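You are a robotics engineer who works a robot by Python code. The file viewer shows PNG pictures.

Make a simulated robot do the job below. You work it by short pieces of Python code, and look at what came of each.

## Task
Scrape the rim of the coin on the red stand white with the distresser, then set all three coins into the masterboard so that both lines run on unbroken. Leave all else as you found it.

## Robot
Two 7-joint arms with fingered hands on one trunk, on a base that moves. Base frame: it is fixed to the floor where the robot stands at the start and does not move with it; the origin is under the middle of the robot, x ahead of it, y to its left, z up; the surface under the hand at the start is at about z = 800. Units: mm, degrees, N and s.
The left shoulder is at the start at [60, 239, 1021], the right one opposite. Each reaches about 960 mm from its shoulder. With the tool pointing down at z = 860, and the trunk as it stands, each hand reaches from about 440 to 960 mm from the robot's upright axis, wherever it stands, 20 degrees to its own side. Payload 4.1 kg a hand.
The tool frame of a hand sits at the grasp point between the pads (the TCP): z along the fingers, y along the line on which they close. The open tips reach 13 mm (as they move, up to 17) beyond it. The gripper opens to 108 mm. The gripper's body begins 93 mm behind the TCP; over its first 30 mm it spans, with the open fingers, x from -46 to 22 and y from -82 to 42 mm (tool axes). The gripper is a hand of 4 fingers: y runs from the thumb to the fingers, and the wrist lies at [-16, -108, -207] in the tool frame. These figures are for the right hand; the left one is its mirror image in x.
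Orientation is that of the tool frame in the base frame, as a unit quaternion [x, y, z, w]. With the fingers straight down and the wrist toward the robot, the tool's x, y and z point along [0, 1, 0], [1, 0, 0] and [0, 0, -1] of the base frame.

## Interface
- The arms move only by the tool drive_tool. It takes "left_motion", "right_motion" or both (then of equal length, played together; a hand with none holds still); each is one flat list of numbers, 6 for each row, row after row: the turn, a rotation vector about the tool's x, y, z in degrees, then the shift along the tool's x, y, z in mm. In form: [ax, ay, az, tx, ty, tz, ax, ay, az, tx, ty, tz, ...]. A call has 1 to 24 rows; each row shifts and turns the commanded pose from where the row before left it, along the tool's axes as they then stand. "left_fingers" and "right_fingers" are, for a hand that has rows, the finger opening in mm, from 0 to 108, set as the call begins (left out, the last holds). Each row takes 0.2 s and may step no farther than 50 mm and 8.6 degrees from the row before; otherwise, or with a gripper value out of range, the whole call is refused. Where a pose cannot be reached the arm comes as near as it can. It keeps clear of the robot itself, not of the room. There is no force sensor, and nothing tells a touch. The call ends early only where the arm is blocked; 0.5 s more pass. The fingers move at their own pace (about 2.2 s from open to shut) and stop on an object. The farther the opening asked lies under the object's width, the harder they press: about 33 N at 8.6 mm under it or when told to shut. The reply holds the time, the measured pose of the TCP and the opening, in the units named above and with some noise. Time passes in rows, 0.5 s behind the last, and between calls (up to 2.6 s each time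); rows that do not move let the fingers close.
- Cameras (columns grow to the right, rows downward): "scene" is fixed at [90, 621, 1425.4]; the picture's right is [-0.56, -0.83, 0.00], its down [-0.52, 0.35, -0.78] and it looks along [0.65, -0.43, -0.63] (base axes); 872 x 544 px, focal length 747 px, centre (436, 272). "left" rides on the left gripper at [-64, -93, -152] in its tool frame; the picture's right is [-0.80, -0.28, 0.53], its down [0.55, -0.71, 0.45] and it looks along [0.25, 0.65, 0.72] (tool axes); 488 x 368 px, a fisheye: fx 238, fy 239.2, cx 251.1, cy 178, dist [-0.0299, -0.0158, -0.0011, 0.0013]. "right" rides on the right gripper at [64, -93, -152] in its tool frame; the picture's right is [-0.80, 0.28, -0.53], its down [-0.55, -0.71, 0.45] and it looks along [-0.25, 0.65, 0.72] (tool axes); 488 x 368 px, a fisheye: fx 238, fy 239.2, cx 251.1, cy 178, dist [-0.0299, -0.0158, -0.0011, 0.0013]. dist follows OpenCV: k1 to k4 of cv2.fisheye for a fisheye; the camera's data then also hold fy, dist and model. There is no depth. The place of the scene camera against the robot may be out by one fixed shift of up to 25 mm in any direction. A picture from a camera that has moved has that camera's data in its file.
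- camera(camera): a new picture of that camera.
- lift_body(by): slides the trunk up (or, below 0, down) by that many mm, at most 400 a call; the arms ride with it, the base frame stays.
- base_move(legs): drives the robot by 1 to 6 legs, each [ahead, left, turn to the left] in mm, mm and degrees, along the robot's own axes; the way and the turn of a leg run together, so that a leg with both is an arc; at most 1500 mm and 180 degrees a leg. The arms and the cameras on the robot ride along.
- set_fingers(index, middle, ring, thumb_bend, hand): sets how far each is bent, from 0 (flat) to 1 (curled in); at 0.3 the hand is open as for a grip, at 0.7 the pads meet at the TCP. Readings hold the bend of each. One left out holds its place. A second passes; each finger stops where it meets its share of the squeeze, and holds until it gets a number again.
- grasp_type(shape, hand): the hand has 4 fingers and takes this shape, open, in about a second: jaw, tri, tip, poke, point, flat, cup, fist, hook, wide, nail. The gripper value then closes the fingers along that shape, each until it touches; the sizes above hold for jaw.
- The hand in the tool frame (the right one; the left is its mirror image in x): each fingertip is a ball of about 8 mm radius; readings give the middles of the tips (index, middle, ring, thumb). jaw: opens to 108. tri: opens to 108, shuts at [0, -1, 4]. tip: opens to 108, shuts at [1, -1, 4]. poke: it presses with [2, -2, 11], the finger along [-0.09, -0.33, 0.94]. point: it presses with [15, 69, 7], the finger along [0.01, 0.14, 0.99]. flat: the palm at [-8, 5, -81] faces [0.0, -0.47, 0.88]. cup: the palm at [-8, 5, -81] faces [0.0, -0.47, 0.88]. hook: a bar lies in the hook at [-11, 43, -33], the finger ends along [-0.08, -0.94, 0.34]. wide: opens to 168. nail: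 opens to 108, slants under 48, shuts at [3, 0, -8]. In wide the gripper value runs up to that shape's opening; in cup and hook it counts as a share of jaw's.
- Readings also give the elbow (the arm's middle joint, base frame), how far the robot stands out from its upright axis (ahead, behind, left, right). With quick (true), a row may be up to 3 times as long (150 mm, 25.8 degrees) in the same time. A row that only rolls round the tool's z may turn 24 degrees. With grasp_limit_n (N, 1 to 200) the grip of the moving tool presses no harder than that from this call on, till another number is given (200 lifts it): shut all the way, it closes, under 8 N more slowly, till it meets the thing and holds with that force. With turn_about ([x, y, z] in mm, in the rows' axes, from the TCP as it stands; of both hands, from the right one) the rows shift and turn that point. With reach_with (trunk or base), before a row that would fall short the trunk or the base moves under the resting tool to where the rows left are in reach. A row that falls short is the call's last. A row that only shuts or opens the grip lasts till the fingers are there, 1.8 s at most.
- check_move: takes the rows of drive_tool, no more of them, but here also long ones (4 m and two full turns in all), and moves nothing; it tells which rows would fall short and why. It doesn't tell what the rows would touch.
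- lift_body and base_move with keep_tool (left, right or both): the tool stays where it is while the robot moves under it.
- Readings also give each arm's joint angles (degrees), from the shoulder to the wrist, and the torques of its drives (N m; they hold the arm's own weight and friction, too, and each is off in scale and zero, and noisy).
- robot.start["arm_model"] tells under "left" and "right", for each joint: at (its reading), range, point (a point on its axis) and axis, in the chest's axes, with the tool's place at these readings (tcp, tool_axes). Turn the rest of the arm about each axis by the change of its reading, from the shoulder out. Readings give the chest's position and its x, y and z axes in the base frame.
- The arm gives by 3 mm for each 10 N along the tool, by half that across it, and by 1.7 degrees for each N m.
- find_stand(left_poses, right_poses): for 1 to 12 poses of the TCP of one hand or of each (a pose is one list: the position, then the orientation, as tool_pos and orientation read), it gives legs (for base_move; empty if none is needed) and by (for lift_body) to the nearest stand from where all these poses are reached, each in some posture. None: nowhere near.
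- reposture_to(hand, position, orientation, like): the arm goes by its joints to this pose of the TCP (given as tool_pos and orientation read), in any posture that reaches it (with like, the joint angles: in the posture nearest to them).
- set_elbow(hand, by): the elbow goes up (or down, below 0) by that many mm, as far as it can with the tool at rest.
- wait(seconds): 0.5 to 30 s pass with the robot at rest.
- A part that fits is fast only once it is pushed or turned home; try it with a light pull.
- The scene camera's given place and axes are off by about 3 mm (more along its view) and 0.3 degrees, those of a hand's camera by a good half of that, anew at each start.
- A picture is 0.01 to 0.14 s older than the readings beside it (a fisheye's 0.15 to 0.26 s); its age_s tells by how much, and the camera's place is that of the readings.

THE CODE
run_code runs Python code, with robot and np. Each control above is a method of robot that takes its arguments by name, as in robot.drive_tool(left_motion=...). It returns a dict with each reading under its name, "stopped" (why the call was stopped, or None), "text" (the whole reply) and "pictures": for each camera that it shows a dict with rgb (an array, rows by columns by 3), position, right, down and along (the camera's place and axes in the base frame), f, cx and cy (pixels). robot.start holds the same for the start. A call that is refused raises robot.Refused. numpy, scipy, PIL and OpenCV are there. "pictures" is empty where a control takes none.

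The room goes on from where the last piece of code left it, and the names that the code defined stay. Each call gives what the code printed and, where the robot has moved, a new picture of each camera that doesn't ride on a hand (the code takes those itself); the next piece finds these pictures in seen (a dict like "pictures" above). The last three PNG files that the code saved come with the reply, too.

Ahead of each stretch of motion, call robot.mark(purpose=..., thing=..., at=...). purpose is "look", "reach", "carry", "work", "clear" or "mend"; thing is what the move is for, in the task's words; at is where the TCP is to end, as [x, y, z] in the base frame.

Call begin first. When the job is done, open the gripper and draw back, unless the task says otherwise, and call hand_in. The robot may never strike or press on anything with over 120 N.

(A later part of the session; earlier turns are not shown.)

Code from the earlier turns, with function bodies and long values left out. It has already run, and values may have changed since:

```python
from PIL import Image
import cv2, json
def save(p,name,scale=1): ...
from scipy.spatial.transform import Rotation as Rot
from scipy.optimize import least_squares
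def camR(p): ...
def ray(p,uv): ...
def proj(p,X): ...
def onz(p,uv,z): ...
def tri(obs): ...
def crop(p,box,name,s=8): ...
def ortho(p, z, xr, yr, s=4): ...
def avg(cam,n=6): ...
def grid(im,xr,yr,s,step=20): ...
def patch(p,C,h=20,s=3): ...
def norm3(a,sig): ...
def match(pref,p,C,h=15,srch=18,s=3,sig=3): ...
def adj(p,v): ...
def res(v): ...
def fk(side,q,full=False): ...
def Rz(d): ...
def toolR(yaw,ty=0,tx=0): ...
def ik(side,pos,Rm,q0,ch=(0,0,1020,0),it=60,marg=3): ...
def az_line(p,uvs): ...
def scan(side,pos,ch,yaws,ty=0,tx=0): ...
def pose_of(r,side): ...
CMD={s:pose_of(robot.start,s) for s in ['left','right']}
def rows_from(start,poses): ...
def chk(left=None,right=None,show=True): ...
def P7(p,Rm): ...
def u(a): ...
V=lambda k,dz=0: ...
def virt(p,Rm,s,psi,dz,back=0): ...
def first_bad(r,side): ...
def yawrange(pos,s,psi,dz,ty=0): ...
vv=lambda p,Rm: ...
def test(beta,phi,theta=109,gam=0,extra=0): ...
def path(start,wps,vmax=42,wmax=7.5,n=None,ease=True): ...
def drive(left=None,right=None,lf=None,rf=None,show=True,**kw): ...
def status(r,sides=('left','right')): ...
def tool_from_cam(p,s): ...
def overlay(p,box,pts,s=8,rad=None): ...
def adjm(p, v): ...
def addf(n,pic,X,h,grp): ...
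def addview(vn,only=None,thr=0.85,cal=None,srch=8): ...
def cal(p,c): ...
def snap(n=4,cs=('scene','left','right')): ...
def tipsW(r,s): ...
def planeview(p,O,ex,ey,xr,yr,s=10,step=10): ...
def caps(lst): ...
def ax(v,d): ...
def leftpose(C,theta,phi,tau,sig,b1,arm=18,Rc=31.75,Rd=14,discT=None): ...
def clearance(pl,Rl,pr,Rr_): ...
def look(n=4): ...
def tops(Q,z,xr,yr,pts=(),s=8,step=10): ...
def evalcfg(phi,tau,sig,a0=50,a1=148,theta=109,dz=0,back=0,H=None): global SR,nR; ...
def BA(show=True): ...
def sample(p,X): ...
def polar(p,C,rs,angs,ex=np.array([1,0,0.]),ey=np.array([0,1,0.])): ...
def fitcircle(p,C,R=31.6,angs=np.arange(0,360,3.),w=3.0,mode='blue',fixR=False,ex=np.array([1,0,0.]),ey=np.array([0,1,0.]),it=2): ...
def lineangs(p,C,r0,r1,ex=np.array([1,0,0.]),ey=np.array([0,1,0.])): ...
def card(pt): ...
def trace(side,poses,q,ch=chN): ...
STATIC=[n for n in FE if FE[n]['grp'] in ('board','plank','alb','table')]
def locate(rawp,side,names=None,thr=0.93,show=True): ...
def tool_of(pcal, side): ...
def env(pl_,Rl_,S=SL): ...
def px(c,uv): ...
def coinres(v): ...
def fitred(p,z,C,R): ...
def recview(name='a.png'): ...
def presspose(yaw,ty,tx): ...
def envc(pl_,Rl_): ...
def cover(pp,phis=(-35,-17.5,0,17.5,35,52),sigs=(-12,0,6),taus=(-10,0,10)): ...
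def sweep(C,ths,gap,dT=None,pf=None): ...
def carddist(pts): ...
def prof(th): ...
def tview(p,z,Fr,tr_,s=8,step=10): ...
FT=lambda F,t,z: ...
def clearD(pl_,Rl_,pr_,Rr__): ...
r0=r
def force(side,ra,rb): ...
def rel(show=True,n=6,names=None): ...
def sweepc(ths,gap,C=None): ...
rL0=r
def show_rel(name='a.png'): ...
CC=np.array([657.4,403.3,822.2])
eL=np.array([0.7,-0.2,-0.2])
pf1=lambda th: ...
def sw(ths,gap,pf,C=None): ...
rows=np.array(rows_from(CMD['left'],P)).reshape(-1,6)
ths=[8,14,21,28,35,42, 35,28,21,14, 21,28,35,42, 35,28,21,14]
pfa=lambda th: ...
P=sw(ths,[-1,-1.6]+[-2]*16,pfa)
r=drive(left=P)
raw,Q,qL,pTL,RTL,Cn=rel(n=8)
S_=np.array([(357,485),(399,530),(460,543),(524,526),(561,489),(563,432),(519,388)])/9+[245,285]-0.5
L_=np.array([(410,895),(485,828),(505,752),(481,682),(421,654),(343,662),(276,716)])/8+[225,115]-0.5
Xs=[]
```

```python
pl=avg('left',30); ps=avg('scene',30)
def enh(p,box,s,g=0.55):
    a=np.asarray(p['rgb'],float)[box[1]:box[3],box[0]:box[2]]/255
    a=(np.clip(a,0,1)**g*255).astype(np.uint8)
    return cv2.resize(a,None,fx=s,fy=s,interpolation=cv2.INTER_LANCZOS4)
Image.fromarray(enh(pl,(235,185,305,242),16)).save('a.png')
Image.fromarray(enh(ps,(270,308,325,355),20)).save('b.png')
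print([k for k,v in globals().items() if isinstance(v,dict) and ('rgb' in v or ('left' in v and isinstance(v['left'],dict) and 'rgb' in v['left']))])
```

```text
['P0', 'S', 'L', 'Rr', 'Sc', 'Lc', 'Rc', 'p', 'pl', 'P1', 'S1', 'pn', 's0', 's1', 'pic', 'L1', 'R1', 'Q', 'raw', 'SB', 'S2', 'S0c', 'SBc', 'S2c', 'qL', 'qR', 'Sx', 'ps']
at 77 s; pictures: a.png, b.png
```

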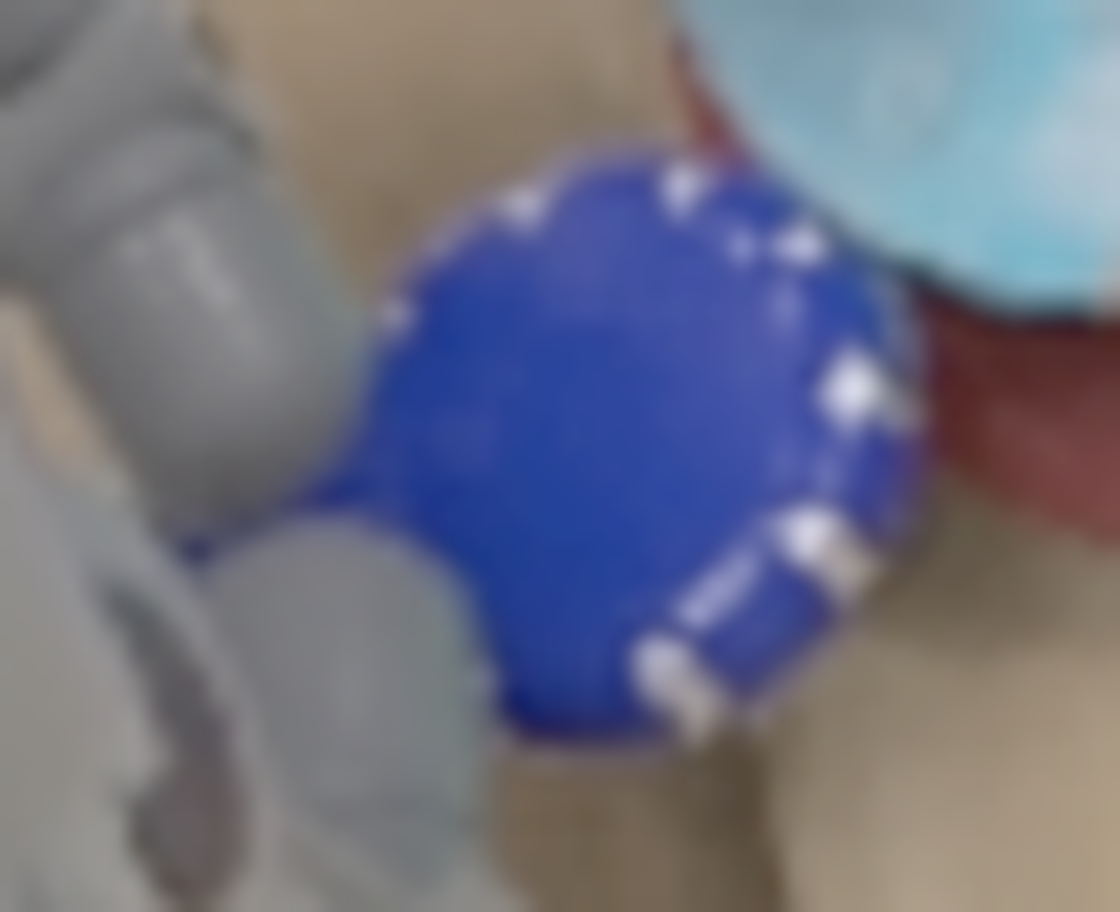

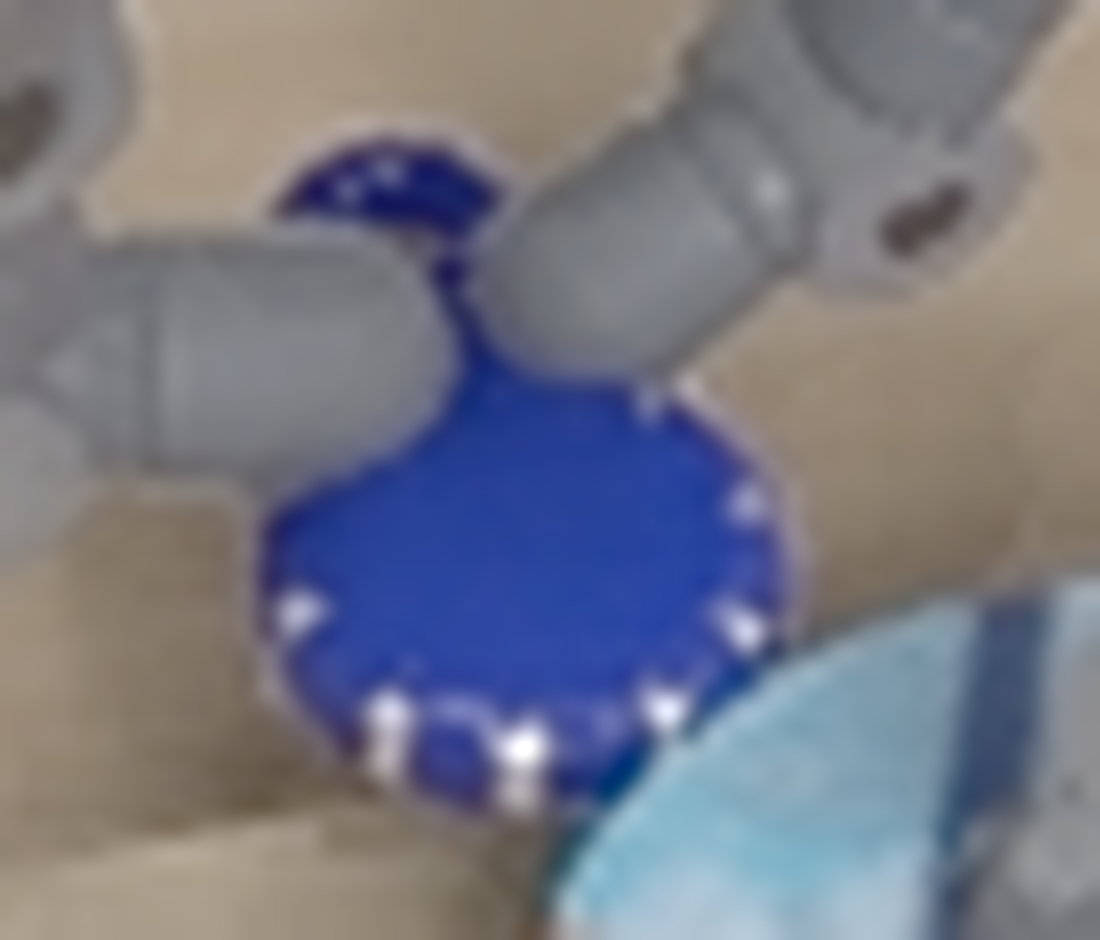

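```python
q=locate(pl,'left',names=STATIC+['coinM','coinL'],thr=0.9)
uv=proj(q,np.array([[688.2,507.4,823.5]]))[0]; print(uv)
b=(int(uv[0]-58),int(uv[1]-55),int(uv[0]+58),min(368,int(uv[1]+55)))
Image.fromarray(enh(pl,b,10,0.9)).save('a.png')
angs=np.arange(-180,180,0.5); rs=np.arange(26,37,0.1)
A=polar(q,(688.2,507.4,823.5),rs,angs); B=polar(q,Cn,rs,angs)
im=np.vstack([np.transpose(A,(1,0,2)),np.transpose(B,(1,0,2))]).astype(np.uint8)
Image.fromarray(cv2.resize(im,None,fx=2,fy=2,interpolation=cv2.INTER_CUBIC)).save('b.png')
pr=avg('right',20)
Image.fromarray(enh(pr,(135,70,295,210),8,0.8)).save('c.png')
```

```text
left n 4 rms 0.21 corr [-0.35 -0.49 -0.1   0.06  0.22 -0.09]
[346.66933597 311.4340785 ]
at 77 s; pictures: a.png, b.png, c.png
```

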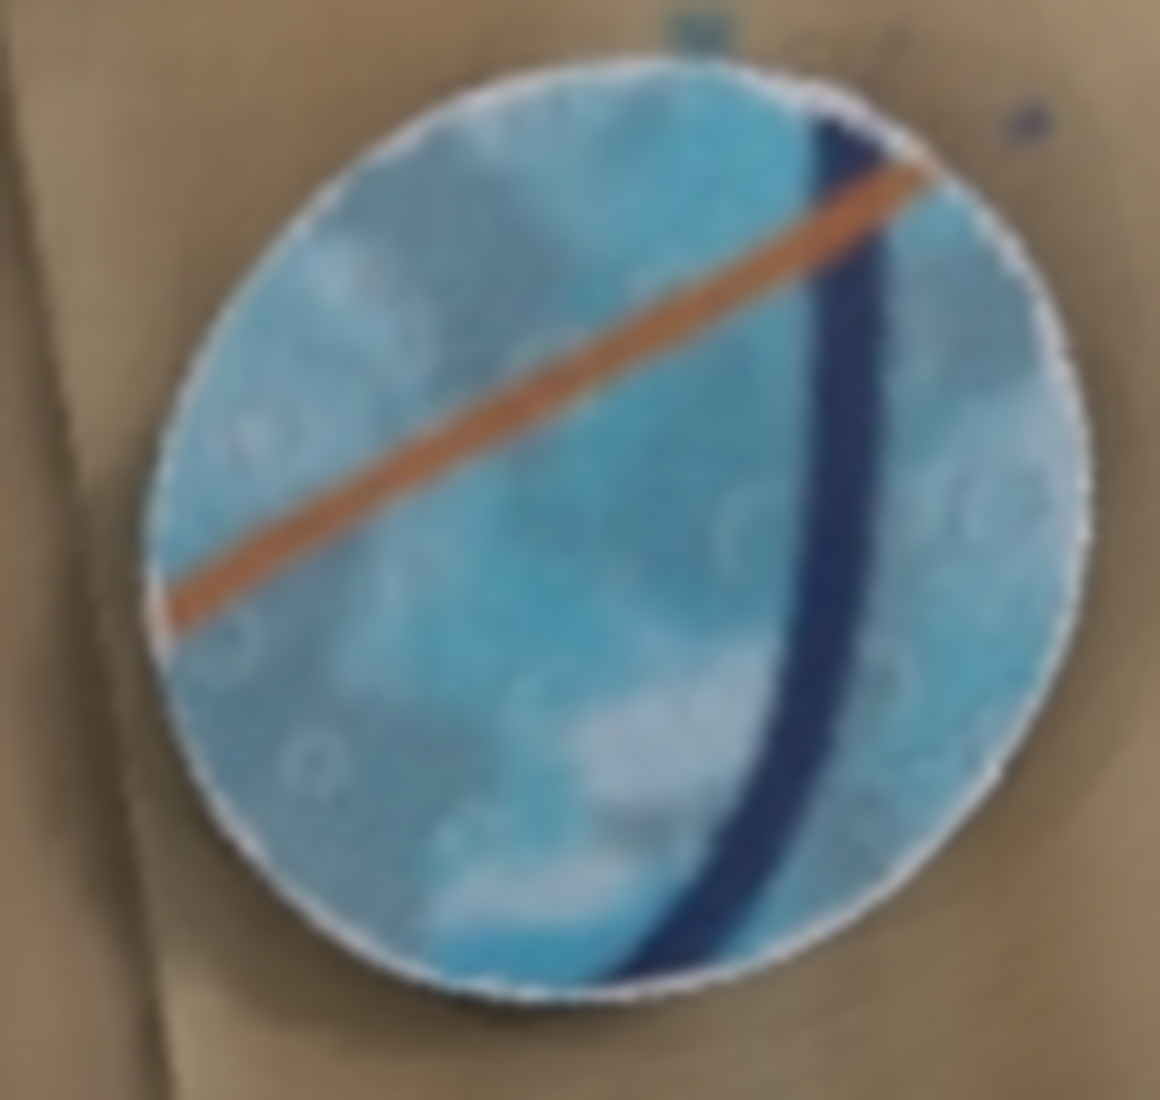

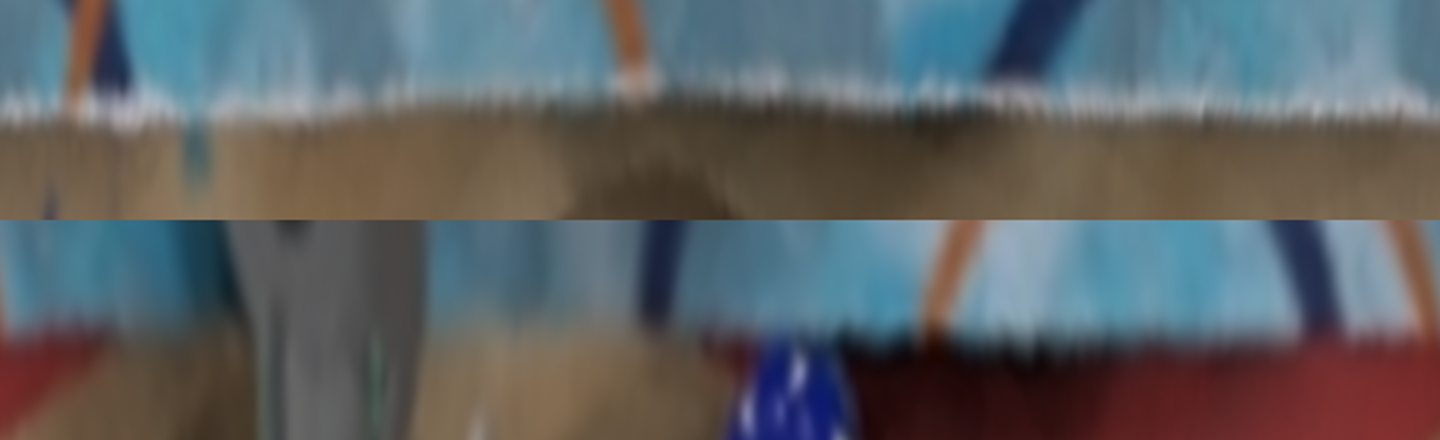

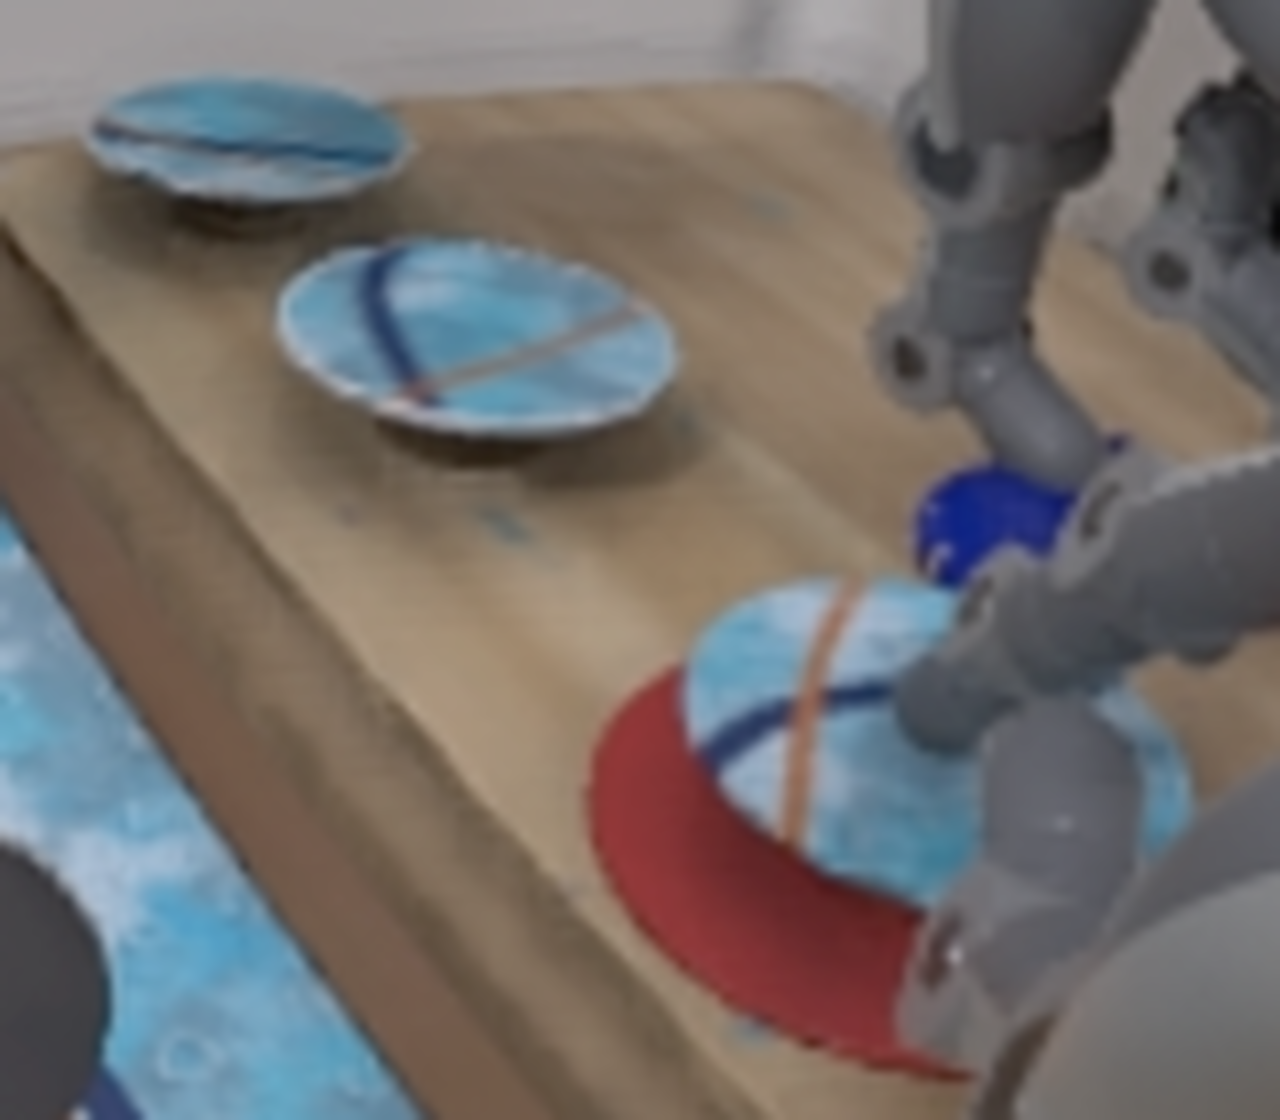

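```python
XT=np.array([RTL.T@(X-pTL) for X in Xs]); bl=np.radians([87,52,17.5,-17.5,-52,-87,-122])
def bladepts(v,bl):
    loc=np.stack([-v[6]*np.cos(bl),-v[6]*np.sin(bl),0*bl],1)
    return v[:3]+Rot.from_rotvec(np.radians(v[3:6])).apply(loc)
s=least_squares(lambda v:(bladepts(v,bl)-XT).ravel(),[-19,-2,-8,0,0,0,12.6]); print(s.x.round(1),np.abs(s.fun).max().round(1))
DV=s.x
DT=DV[:3]+Rot.from_rotvec(np.radians(DV[3:6])).apply([0,0,3.2]); print(DT)
def lp(th,gap,phi,sig,dz=0,C=None):
    # phi: contact direction from the tool's -x axis; sig: world tilt of the hand; the disc's edge (mid height) meets the rim
    C=CC if C is None else C
    n=u(th); Rm=ax(u(th+90),sig)@toolR(th-phi-90,0)
    Rd=Rot.from_rotvec(np.radians(DV[3:6])).as_matrix(); zc=Rm@Rd[:,2]
    d=-n-(-n@zc)*zc; d/=np.linalg.norm(d)
    disc=C+(31.8+gap)*n+[0,0,dz]-14.2*d
    return disc-Rm@DT-eL,Rm
CC=np.array([656.4,402.9,822.4]); eL=np.array([0.4,-0.1,0.9])
p_,R_=lp(14,-1,17.5,-8); print(p_,CMD['left'][0],np.degrees(Rot.from_matrix(R_@CMD['left'][1].T).as_rotvec()).round(1))
P=[lp(16,1.5,15,-3),lp(19,2,13,3),lp(22,1.5,12,9),lp(22,-2.5,12,9)]+[lp(t,-2.5,12,9) for t in (15,8,1,-6,-13,-20)]
for p in P: print(p[0].round(1),clearD(*p,*CMD['right']),round(envc(*p),1))
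chk(left=P)
print(robot.start['arm_model']['left'])
```

```text
[-18.4  -2.2  -8.5   1.8   8.4   3.6  13.3] 0.9
[-17.97950074  -2.31929153  -5.29444935]
[717.43915548 410.54502186 822.58709711] [719.82201426 413.88816909 820.20497705] [0. 0. 0.]
[719.6 414.1 819.9] (22, 'disc', 'index') 7.7
[719.2 418.1 816.7] (23, 'disc', 'index') 4.9
[717.2 421.2 813.5] (23, 'disc', 'index') 1.9
[713.5 419.7 813.5] (19, 'disc', 'index') 1.9
[715.1 412.6 813.5] (19, 'disc', 'index') 1.9
[715.8 405.3 813.5] (19, 'disc', 'index') 1.9
[715.7 398.  813.5] (19, 'disc', 'index') 1.9
[714.6 390.8 813.5] (19, 'disc', 'index') 1.9
[712.7 383.7 813.5] (18, 'disc', 'index') 1.9
[709.9 377.  813.5] (18, 'disc', 'index') 1.9
left hand would fall short: row 9, 10 (row 9: joint 6 at its end (1 is at the shoulder); short by 3.0 mm and 3.0 degrees; no clear posture reaches the last pose from here; it does with the base 100.0 mm ahead and 0.0 to the left; it does with the tool turned by [25.0, -16.0, -5.0] degrees about the base axes; with reach_with the robot looks for a place from which the rows are in reach)
left fingertips at the last pose, as now bent (base frame): [[705.0, 372.0, 823.0], [729.0, 372.0, 874.0], [746.0, 364.0, 879.0], [716.0, 386.0, 823.0]]
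{'at': [-26.4, 74.9, 58.2, 131.91, 86.74, -88.37, 23.61], 'range': [[-66.0, 170.0], [-23.0, 147.0], [-147.0, 147.0], [2.0, 144.0], [-164.0, 164.0], [-115.0, 115.0], [-172.0, 172.0]], 'point': [[67.1, 163.2, 0.9], [57.4, 236.1, 3.2], [30.2, 345.2, -20.4], [-8.4, 609.5, -58.9], [81.5, 595.9, 3.4], [269.7, 565.2, 138.6], [303.0, 565.4, 94.8]], 'axis': [[0.0009, -0.9546, -0.2978], [0.8969, 0.1324, -0.4219], [0.237, -0.9495, 0.2057], [0.5655, -0.0373, -0.8239], [-0.7462, 0.4023, -0.5304], [-0.3185, -0.9154, -0.2462], [-0.6056, -0.0033, 0.7958]], 'slides': [False, False, False, False, False, False, False], 'tcp': [378.9, 549.9, -67.9], 'tool_axes': [[-0.0002, 1.0, 0.004], [1.0, 0.0002, 0.0047], [0.0047, 0.004, -1.0]]}
at 77 s; pictures: scene
```

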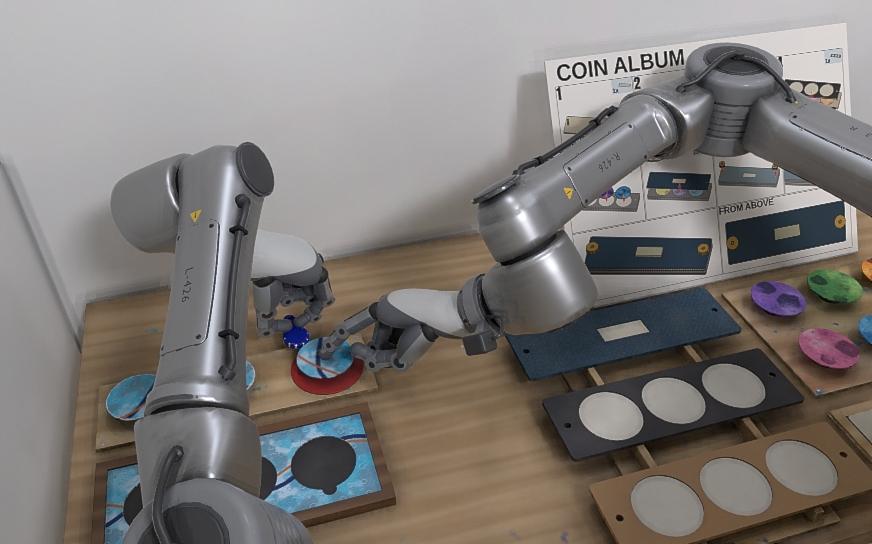

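```python
P=[lp(16,1.5,15,-4),lp(19,2,14,2),lp(22,2,14,7),lp(22,2,14,7)]
robot.mark(purpose='work',thing='rim of the coin on the red stand, scraped with the distresser',at=lp(22,-2.5,14,7)[0].round().tolist())
rf_=drive(left=P)
raw,Q,qL,pTL,RTL,Cn=rel(n=8)
crop(raw['left'],(225,115,385,250),'a.png',8)
crop(raw['scene'],(245,285,385,405),'b.png',9)
```

```text
t 78.8 stopped None chest [40.1, 137.1, 1008.7]
left [718.7 422.4 815.3] err [0.8 1.5 0.7] rot [-0.03 -0.01 -0.19] w 4.4 tips [[-4.7, 9.1, -8.2], [9.0, -1.4, -62.5], [27.3, -3.7, -70.5], [-1.8, -7.9, -10.2]] bend [0.73, 1.0, 1.0, 0.3] 
   q [72.3, 35.6, -41.2, 61.8, 103.7, -91.4, -53.0] tau [28.08, 8.98, 9.87, 3.35, 0.05, 0.23, 0.06]
left n 5 rms 0.16 corr [ 0.35 -2.11 -0.6  -0.02 -0.03 -0.12]
coin [656.4 402.7 823.5] e 0.11 92 disc [700.5 420.8 824. ] gap 1.6 az 22.3 tool err [-0.  -0.2  2.1] {'navy': [-114.9, -82.0, -16.0, 147.3], 'orange': [57.0, 173.6]}
at 79 s; pictures: scene, a.png, b.png
```

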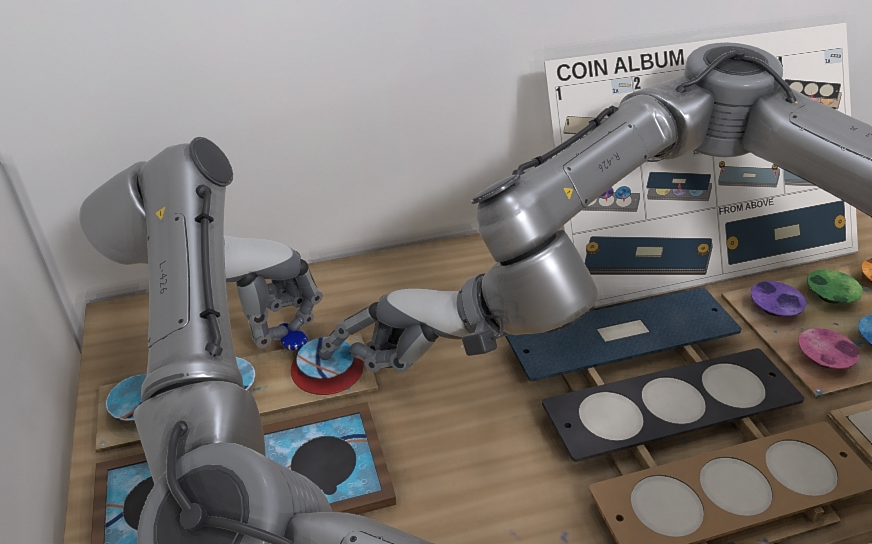

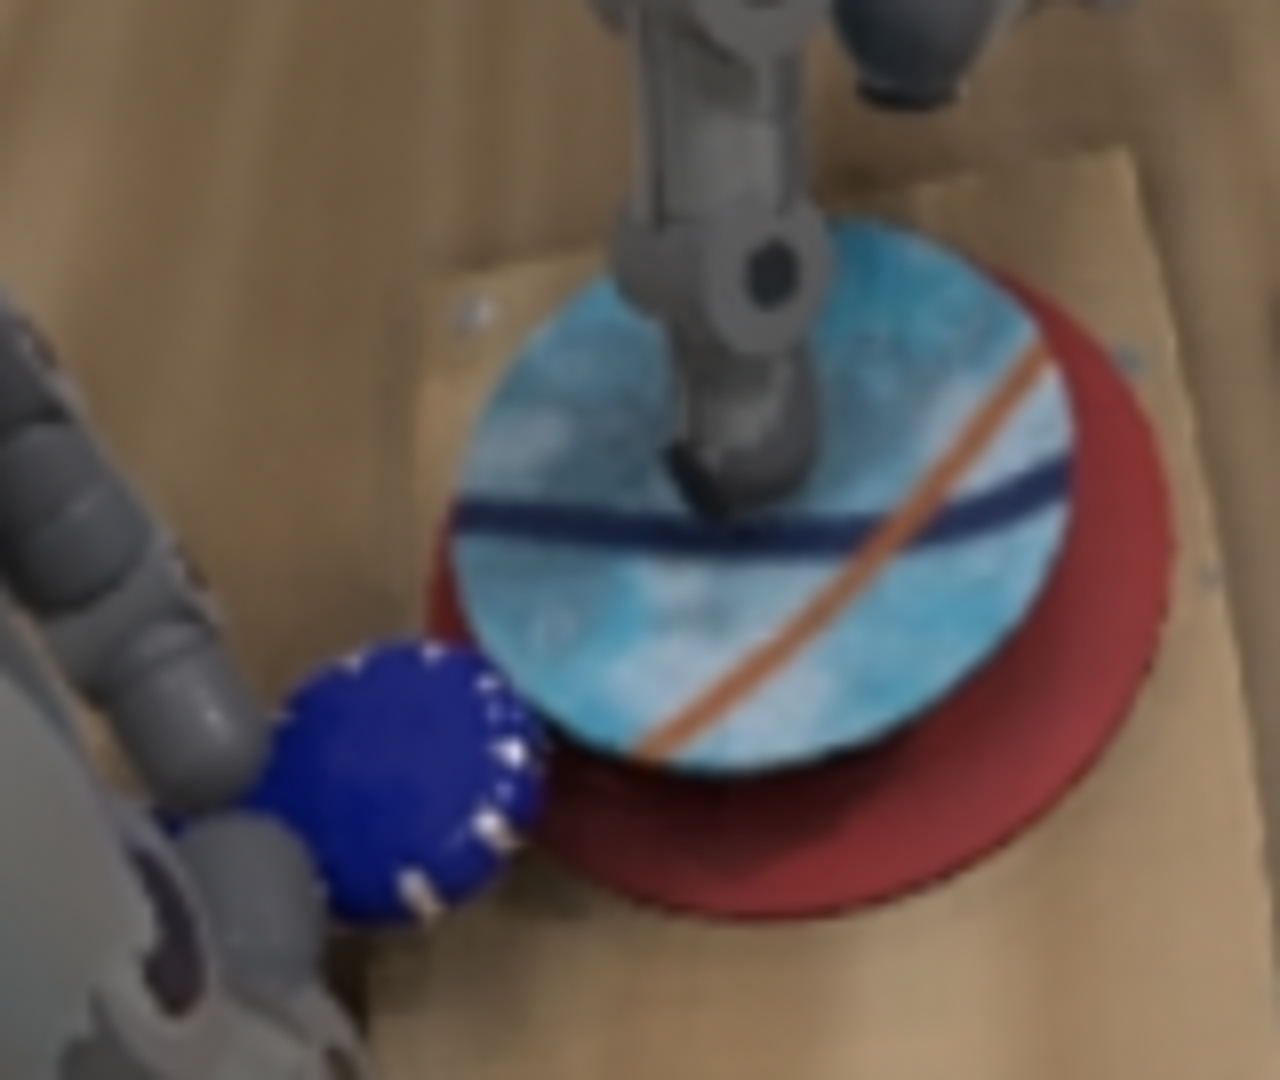

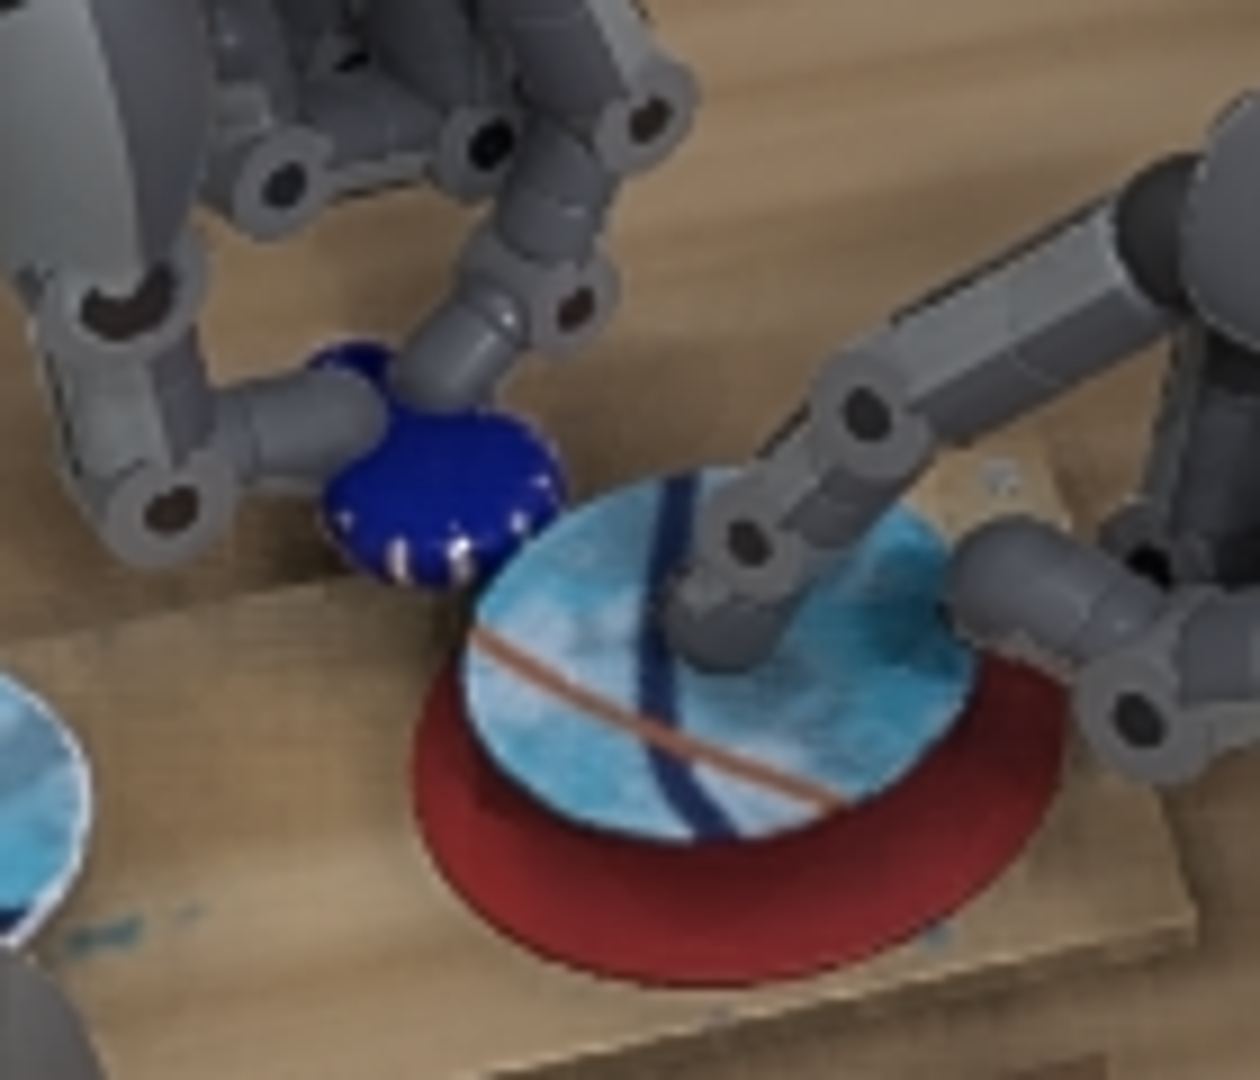

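```python
def blades(S_,L_,bl_,show=True):
    S_=np.array(S_)/9+[245,285]-0.5; L_=np.array(L_)/8+[225,115]-0.5; out=[]
    for a,b in zip(S_,L_):
        X,e=tri([(Q['scene'],a),(qL,b)]); out.append(X)
        if show: print(X.round(1),e,(RTL.T@(X-pTL)).round(1),'dist to coin axis',np.linalg.norm((X-Cn)[:2]).round(1))
    return np.array(out)
Xs=blades([(345,517),(398,548),(460,545),(520,520),(545,482)],[(412,885),(489,822),(512,750),(487,683),(433,652)],None)
```

```text
[698.9 433.3 827.3] [array([0.1, 0. ]), array([-0.1,  0.2])] [-18.2 -14.8  -9. ] dist to coin axis 52.5
[690.7 430.  826.9] [array([ 0.2, -0. ]), array([-0.1,  0.3])] [-26.7 -12.7  -7.5] dist to coin axis 43.9
[687.  423.5 826.6] [array([0. , 0.1]), array([-0.2,  0.1])] [-31.2  -6.8  -6.5] dist to coin axis 37.0
[687.7 415.  825.8] [array([0. , 0.2]), array([-0.3,  0. ])] [-31.6   1.7  -5.4] dist to coin axis 33.7
[691.9 409.5 826. ] [array([0. , 0.2]), array([-0.3,  0. ])] [-28.2   7.7  -5.8] dist to coin axis 36.2
at 79 s; pictures: none, as the robot has not moved
```

```python
P=[lp(22,0,14,7),lp(20,-2,14,7),lp(14,-2,14,7)]
r=drive(left=P)
print(force('left',rf_,r),force('right',r0,r))
raw,Q,qL,pTL,RTL,Cn=rel(n=8)
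crop(raw['left'],(225,115,385,250),'a.png',8)
crop(raw['scene'],(245,285,385,405),'b.png',9)
```

```text
t 79.9 stopped None chest [40.6, 136.5, 1008.9]
left [719.2 413.4 815.3] err [3.3 2.3 0.7] rot [-0.26 -0.03  0.02] w 4.4 tips [[-2.0, 8.7, -8.2], [9.0, -1.4, -62.5], [27.3, -3.7, -70.5], [-2.5, -8.8, -9.8]] bend [0.74, 1.0, 1.0, 0.29] 
   q [74.6, 32.5, -41.3, 56.0, 104.5, -96.4, -61.1] tau [28.21, 7.78, 9.18, 4.06, 1.27, -0.32, 0.41]
[-4.9 -3.1  1.2] [  1.7  -2.9 -15.4]
left n 4 rms 0.14 corr [ 0.43 -1.47  0.64 -0.32 -0.33 -0.56]
coin [656.3 402.5 823.5] e 0.11 96 disc [701.3 415.4 822.6] gap 0.72 az 16.0 tool err [2.7 2.  0.8] {'navy': [-117.7, -86.8, -16.0, 147.3], 'orange': [56.7, 173.5]}
at 80 s; pictures: scene, a.png, b.png
```

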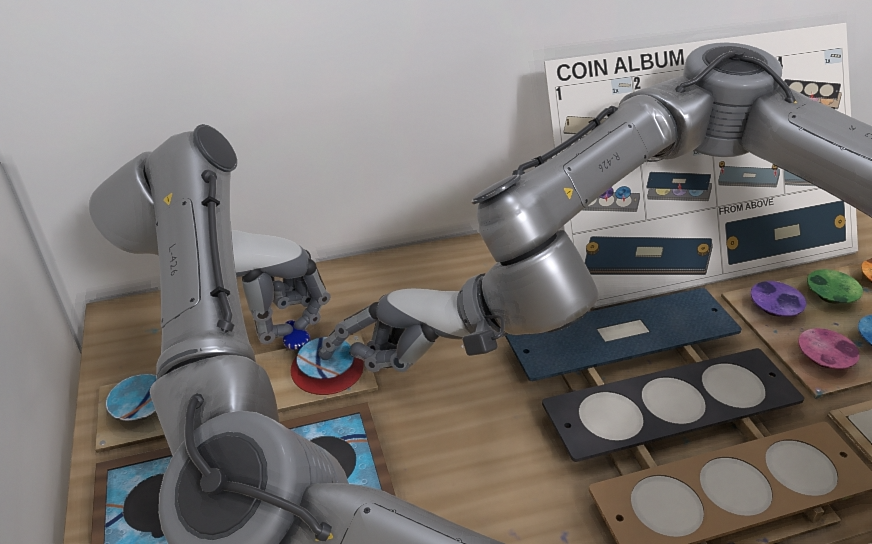

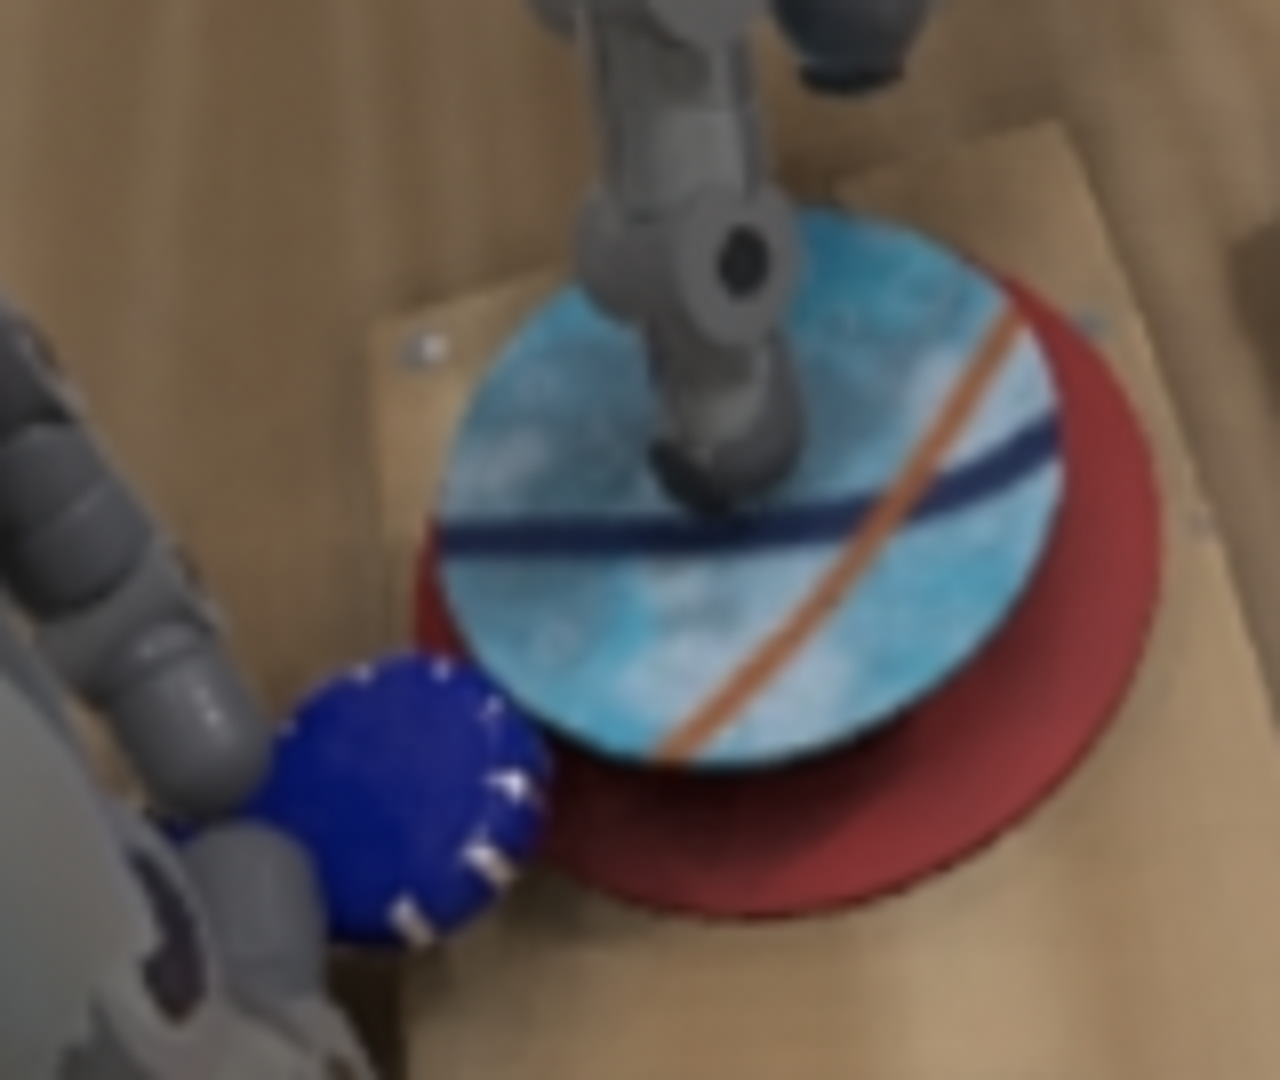

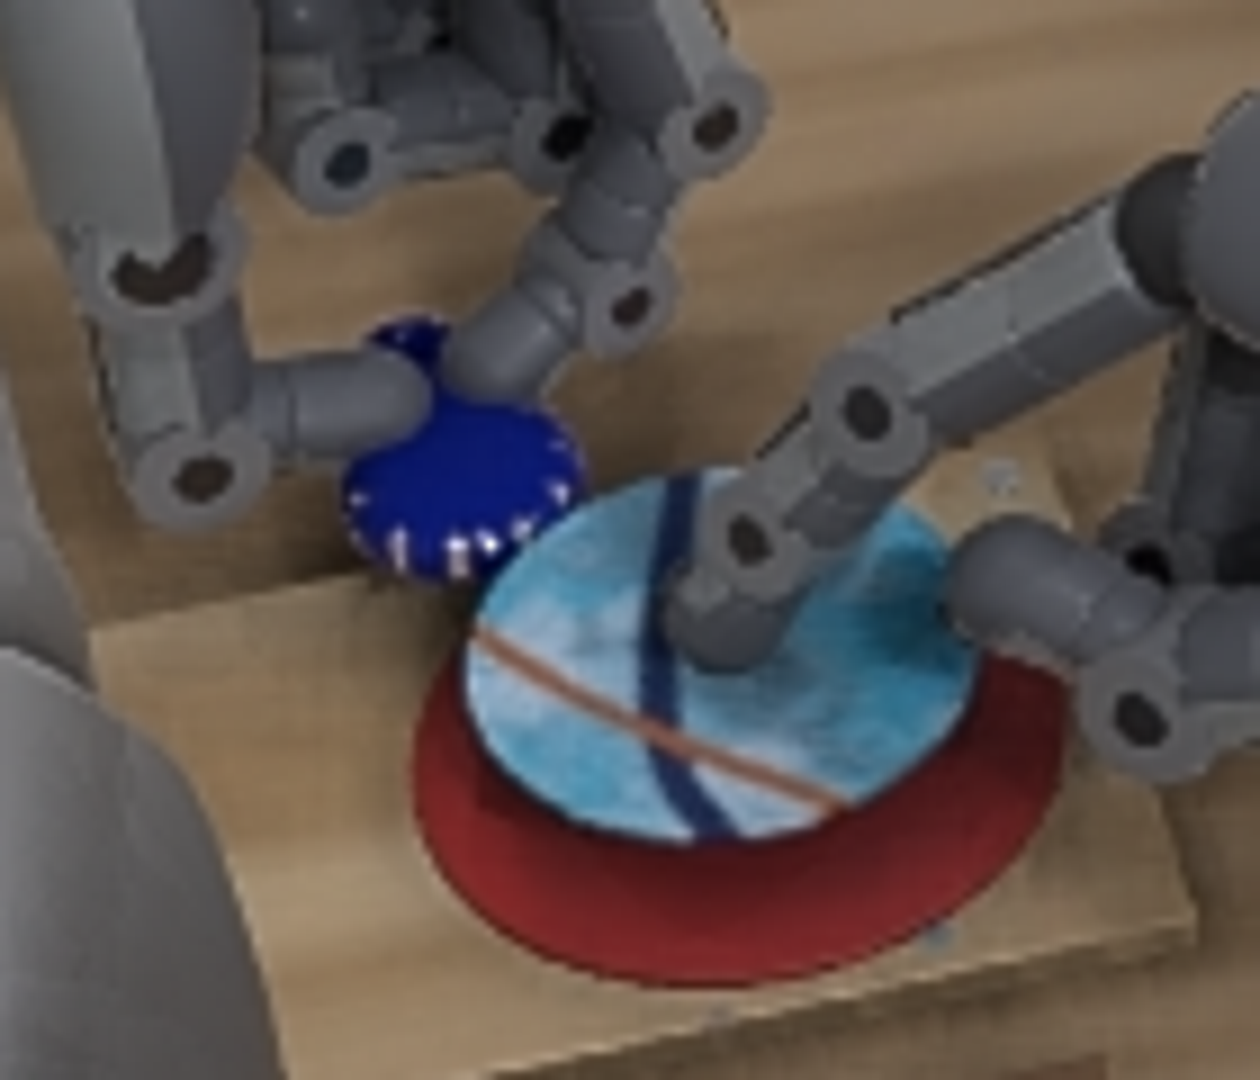

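```python
ths=[7,0,-5, 2,10,18,26, 18,10,2,-5, 2,10,18,26,30]
P=[lp(t,-2,12,6) for t in ths]
c=chk(left=P)
if not c.get('left hand would fall short'):
    r=drive(left=P)
    print(force('left',rf_,r),force('right',r0,r))
    raw,Q,qL,pTL,RTL,Cn=rel(n=8)
    crop(raw['left'],(225,115,385,250),'a.png',8)
    crop(raw['scene'],(245,285,385,405),'b.png',9)
```

```text
every row is in reach
left fingertips at the last pose, as now bent (base frame): [[713.0, 421.0, 824.0], [726.0, 437.0, 877.0], [743.0, 445.0, 883.0], [709.0, 437.0, 825.0]]
t 83.5 stopped None chest [39.8, 135.3, 1001.6]
left [713.5 429.8 813.9] err [ 2.2  1.8 -1.2] rot [0.31 0.07 0.08] w 4.0 tips [[-5.8, 8.4, -8.5], [9.0, -1.4, -62.5], [27.3, -3.7, -70.5], [-2.2, -7.5, -10.0]] bend [0.74, 1.0, 1.0, 0.3] 
   q [70.1, 41.4, -43.6, 72.4, 102.9, -83.2, -40.8] tau [26.08, 8.8, 10.75, 3.23, 0.99, -0.47, 0.32]
[-4.7 -1.3  0.2] [  4.2  -3.9 -14.4]
left n 6 rms 0.34 corr [-0.57 -1.01  1.13  0.16  0.21  0.23]
coin [655.1 402.5 823.5] e 0.15 86 disc [696.8 425.3 822.5] gap 1.48 az 28.7 tool err [2.7 0.3 0.3] {'navy': [-123.6, -13.0, 149.8], 'orange': [59.7, 176.4]}
at 83 s; pictures: scene, a.png, b.png
```

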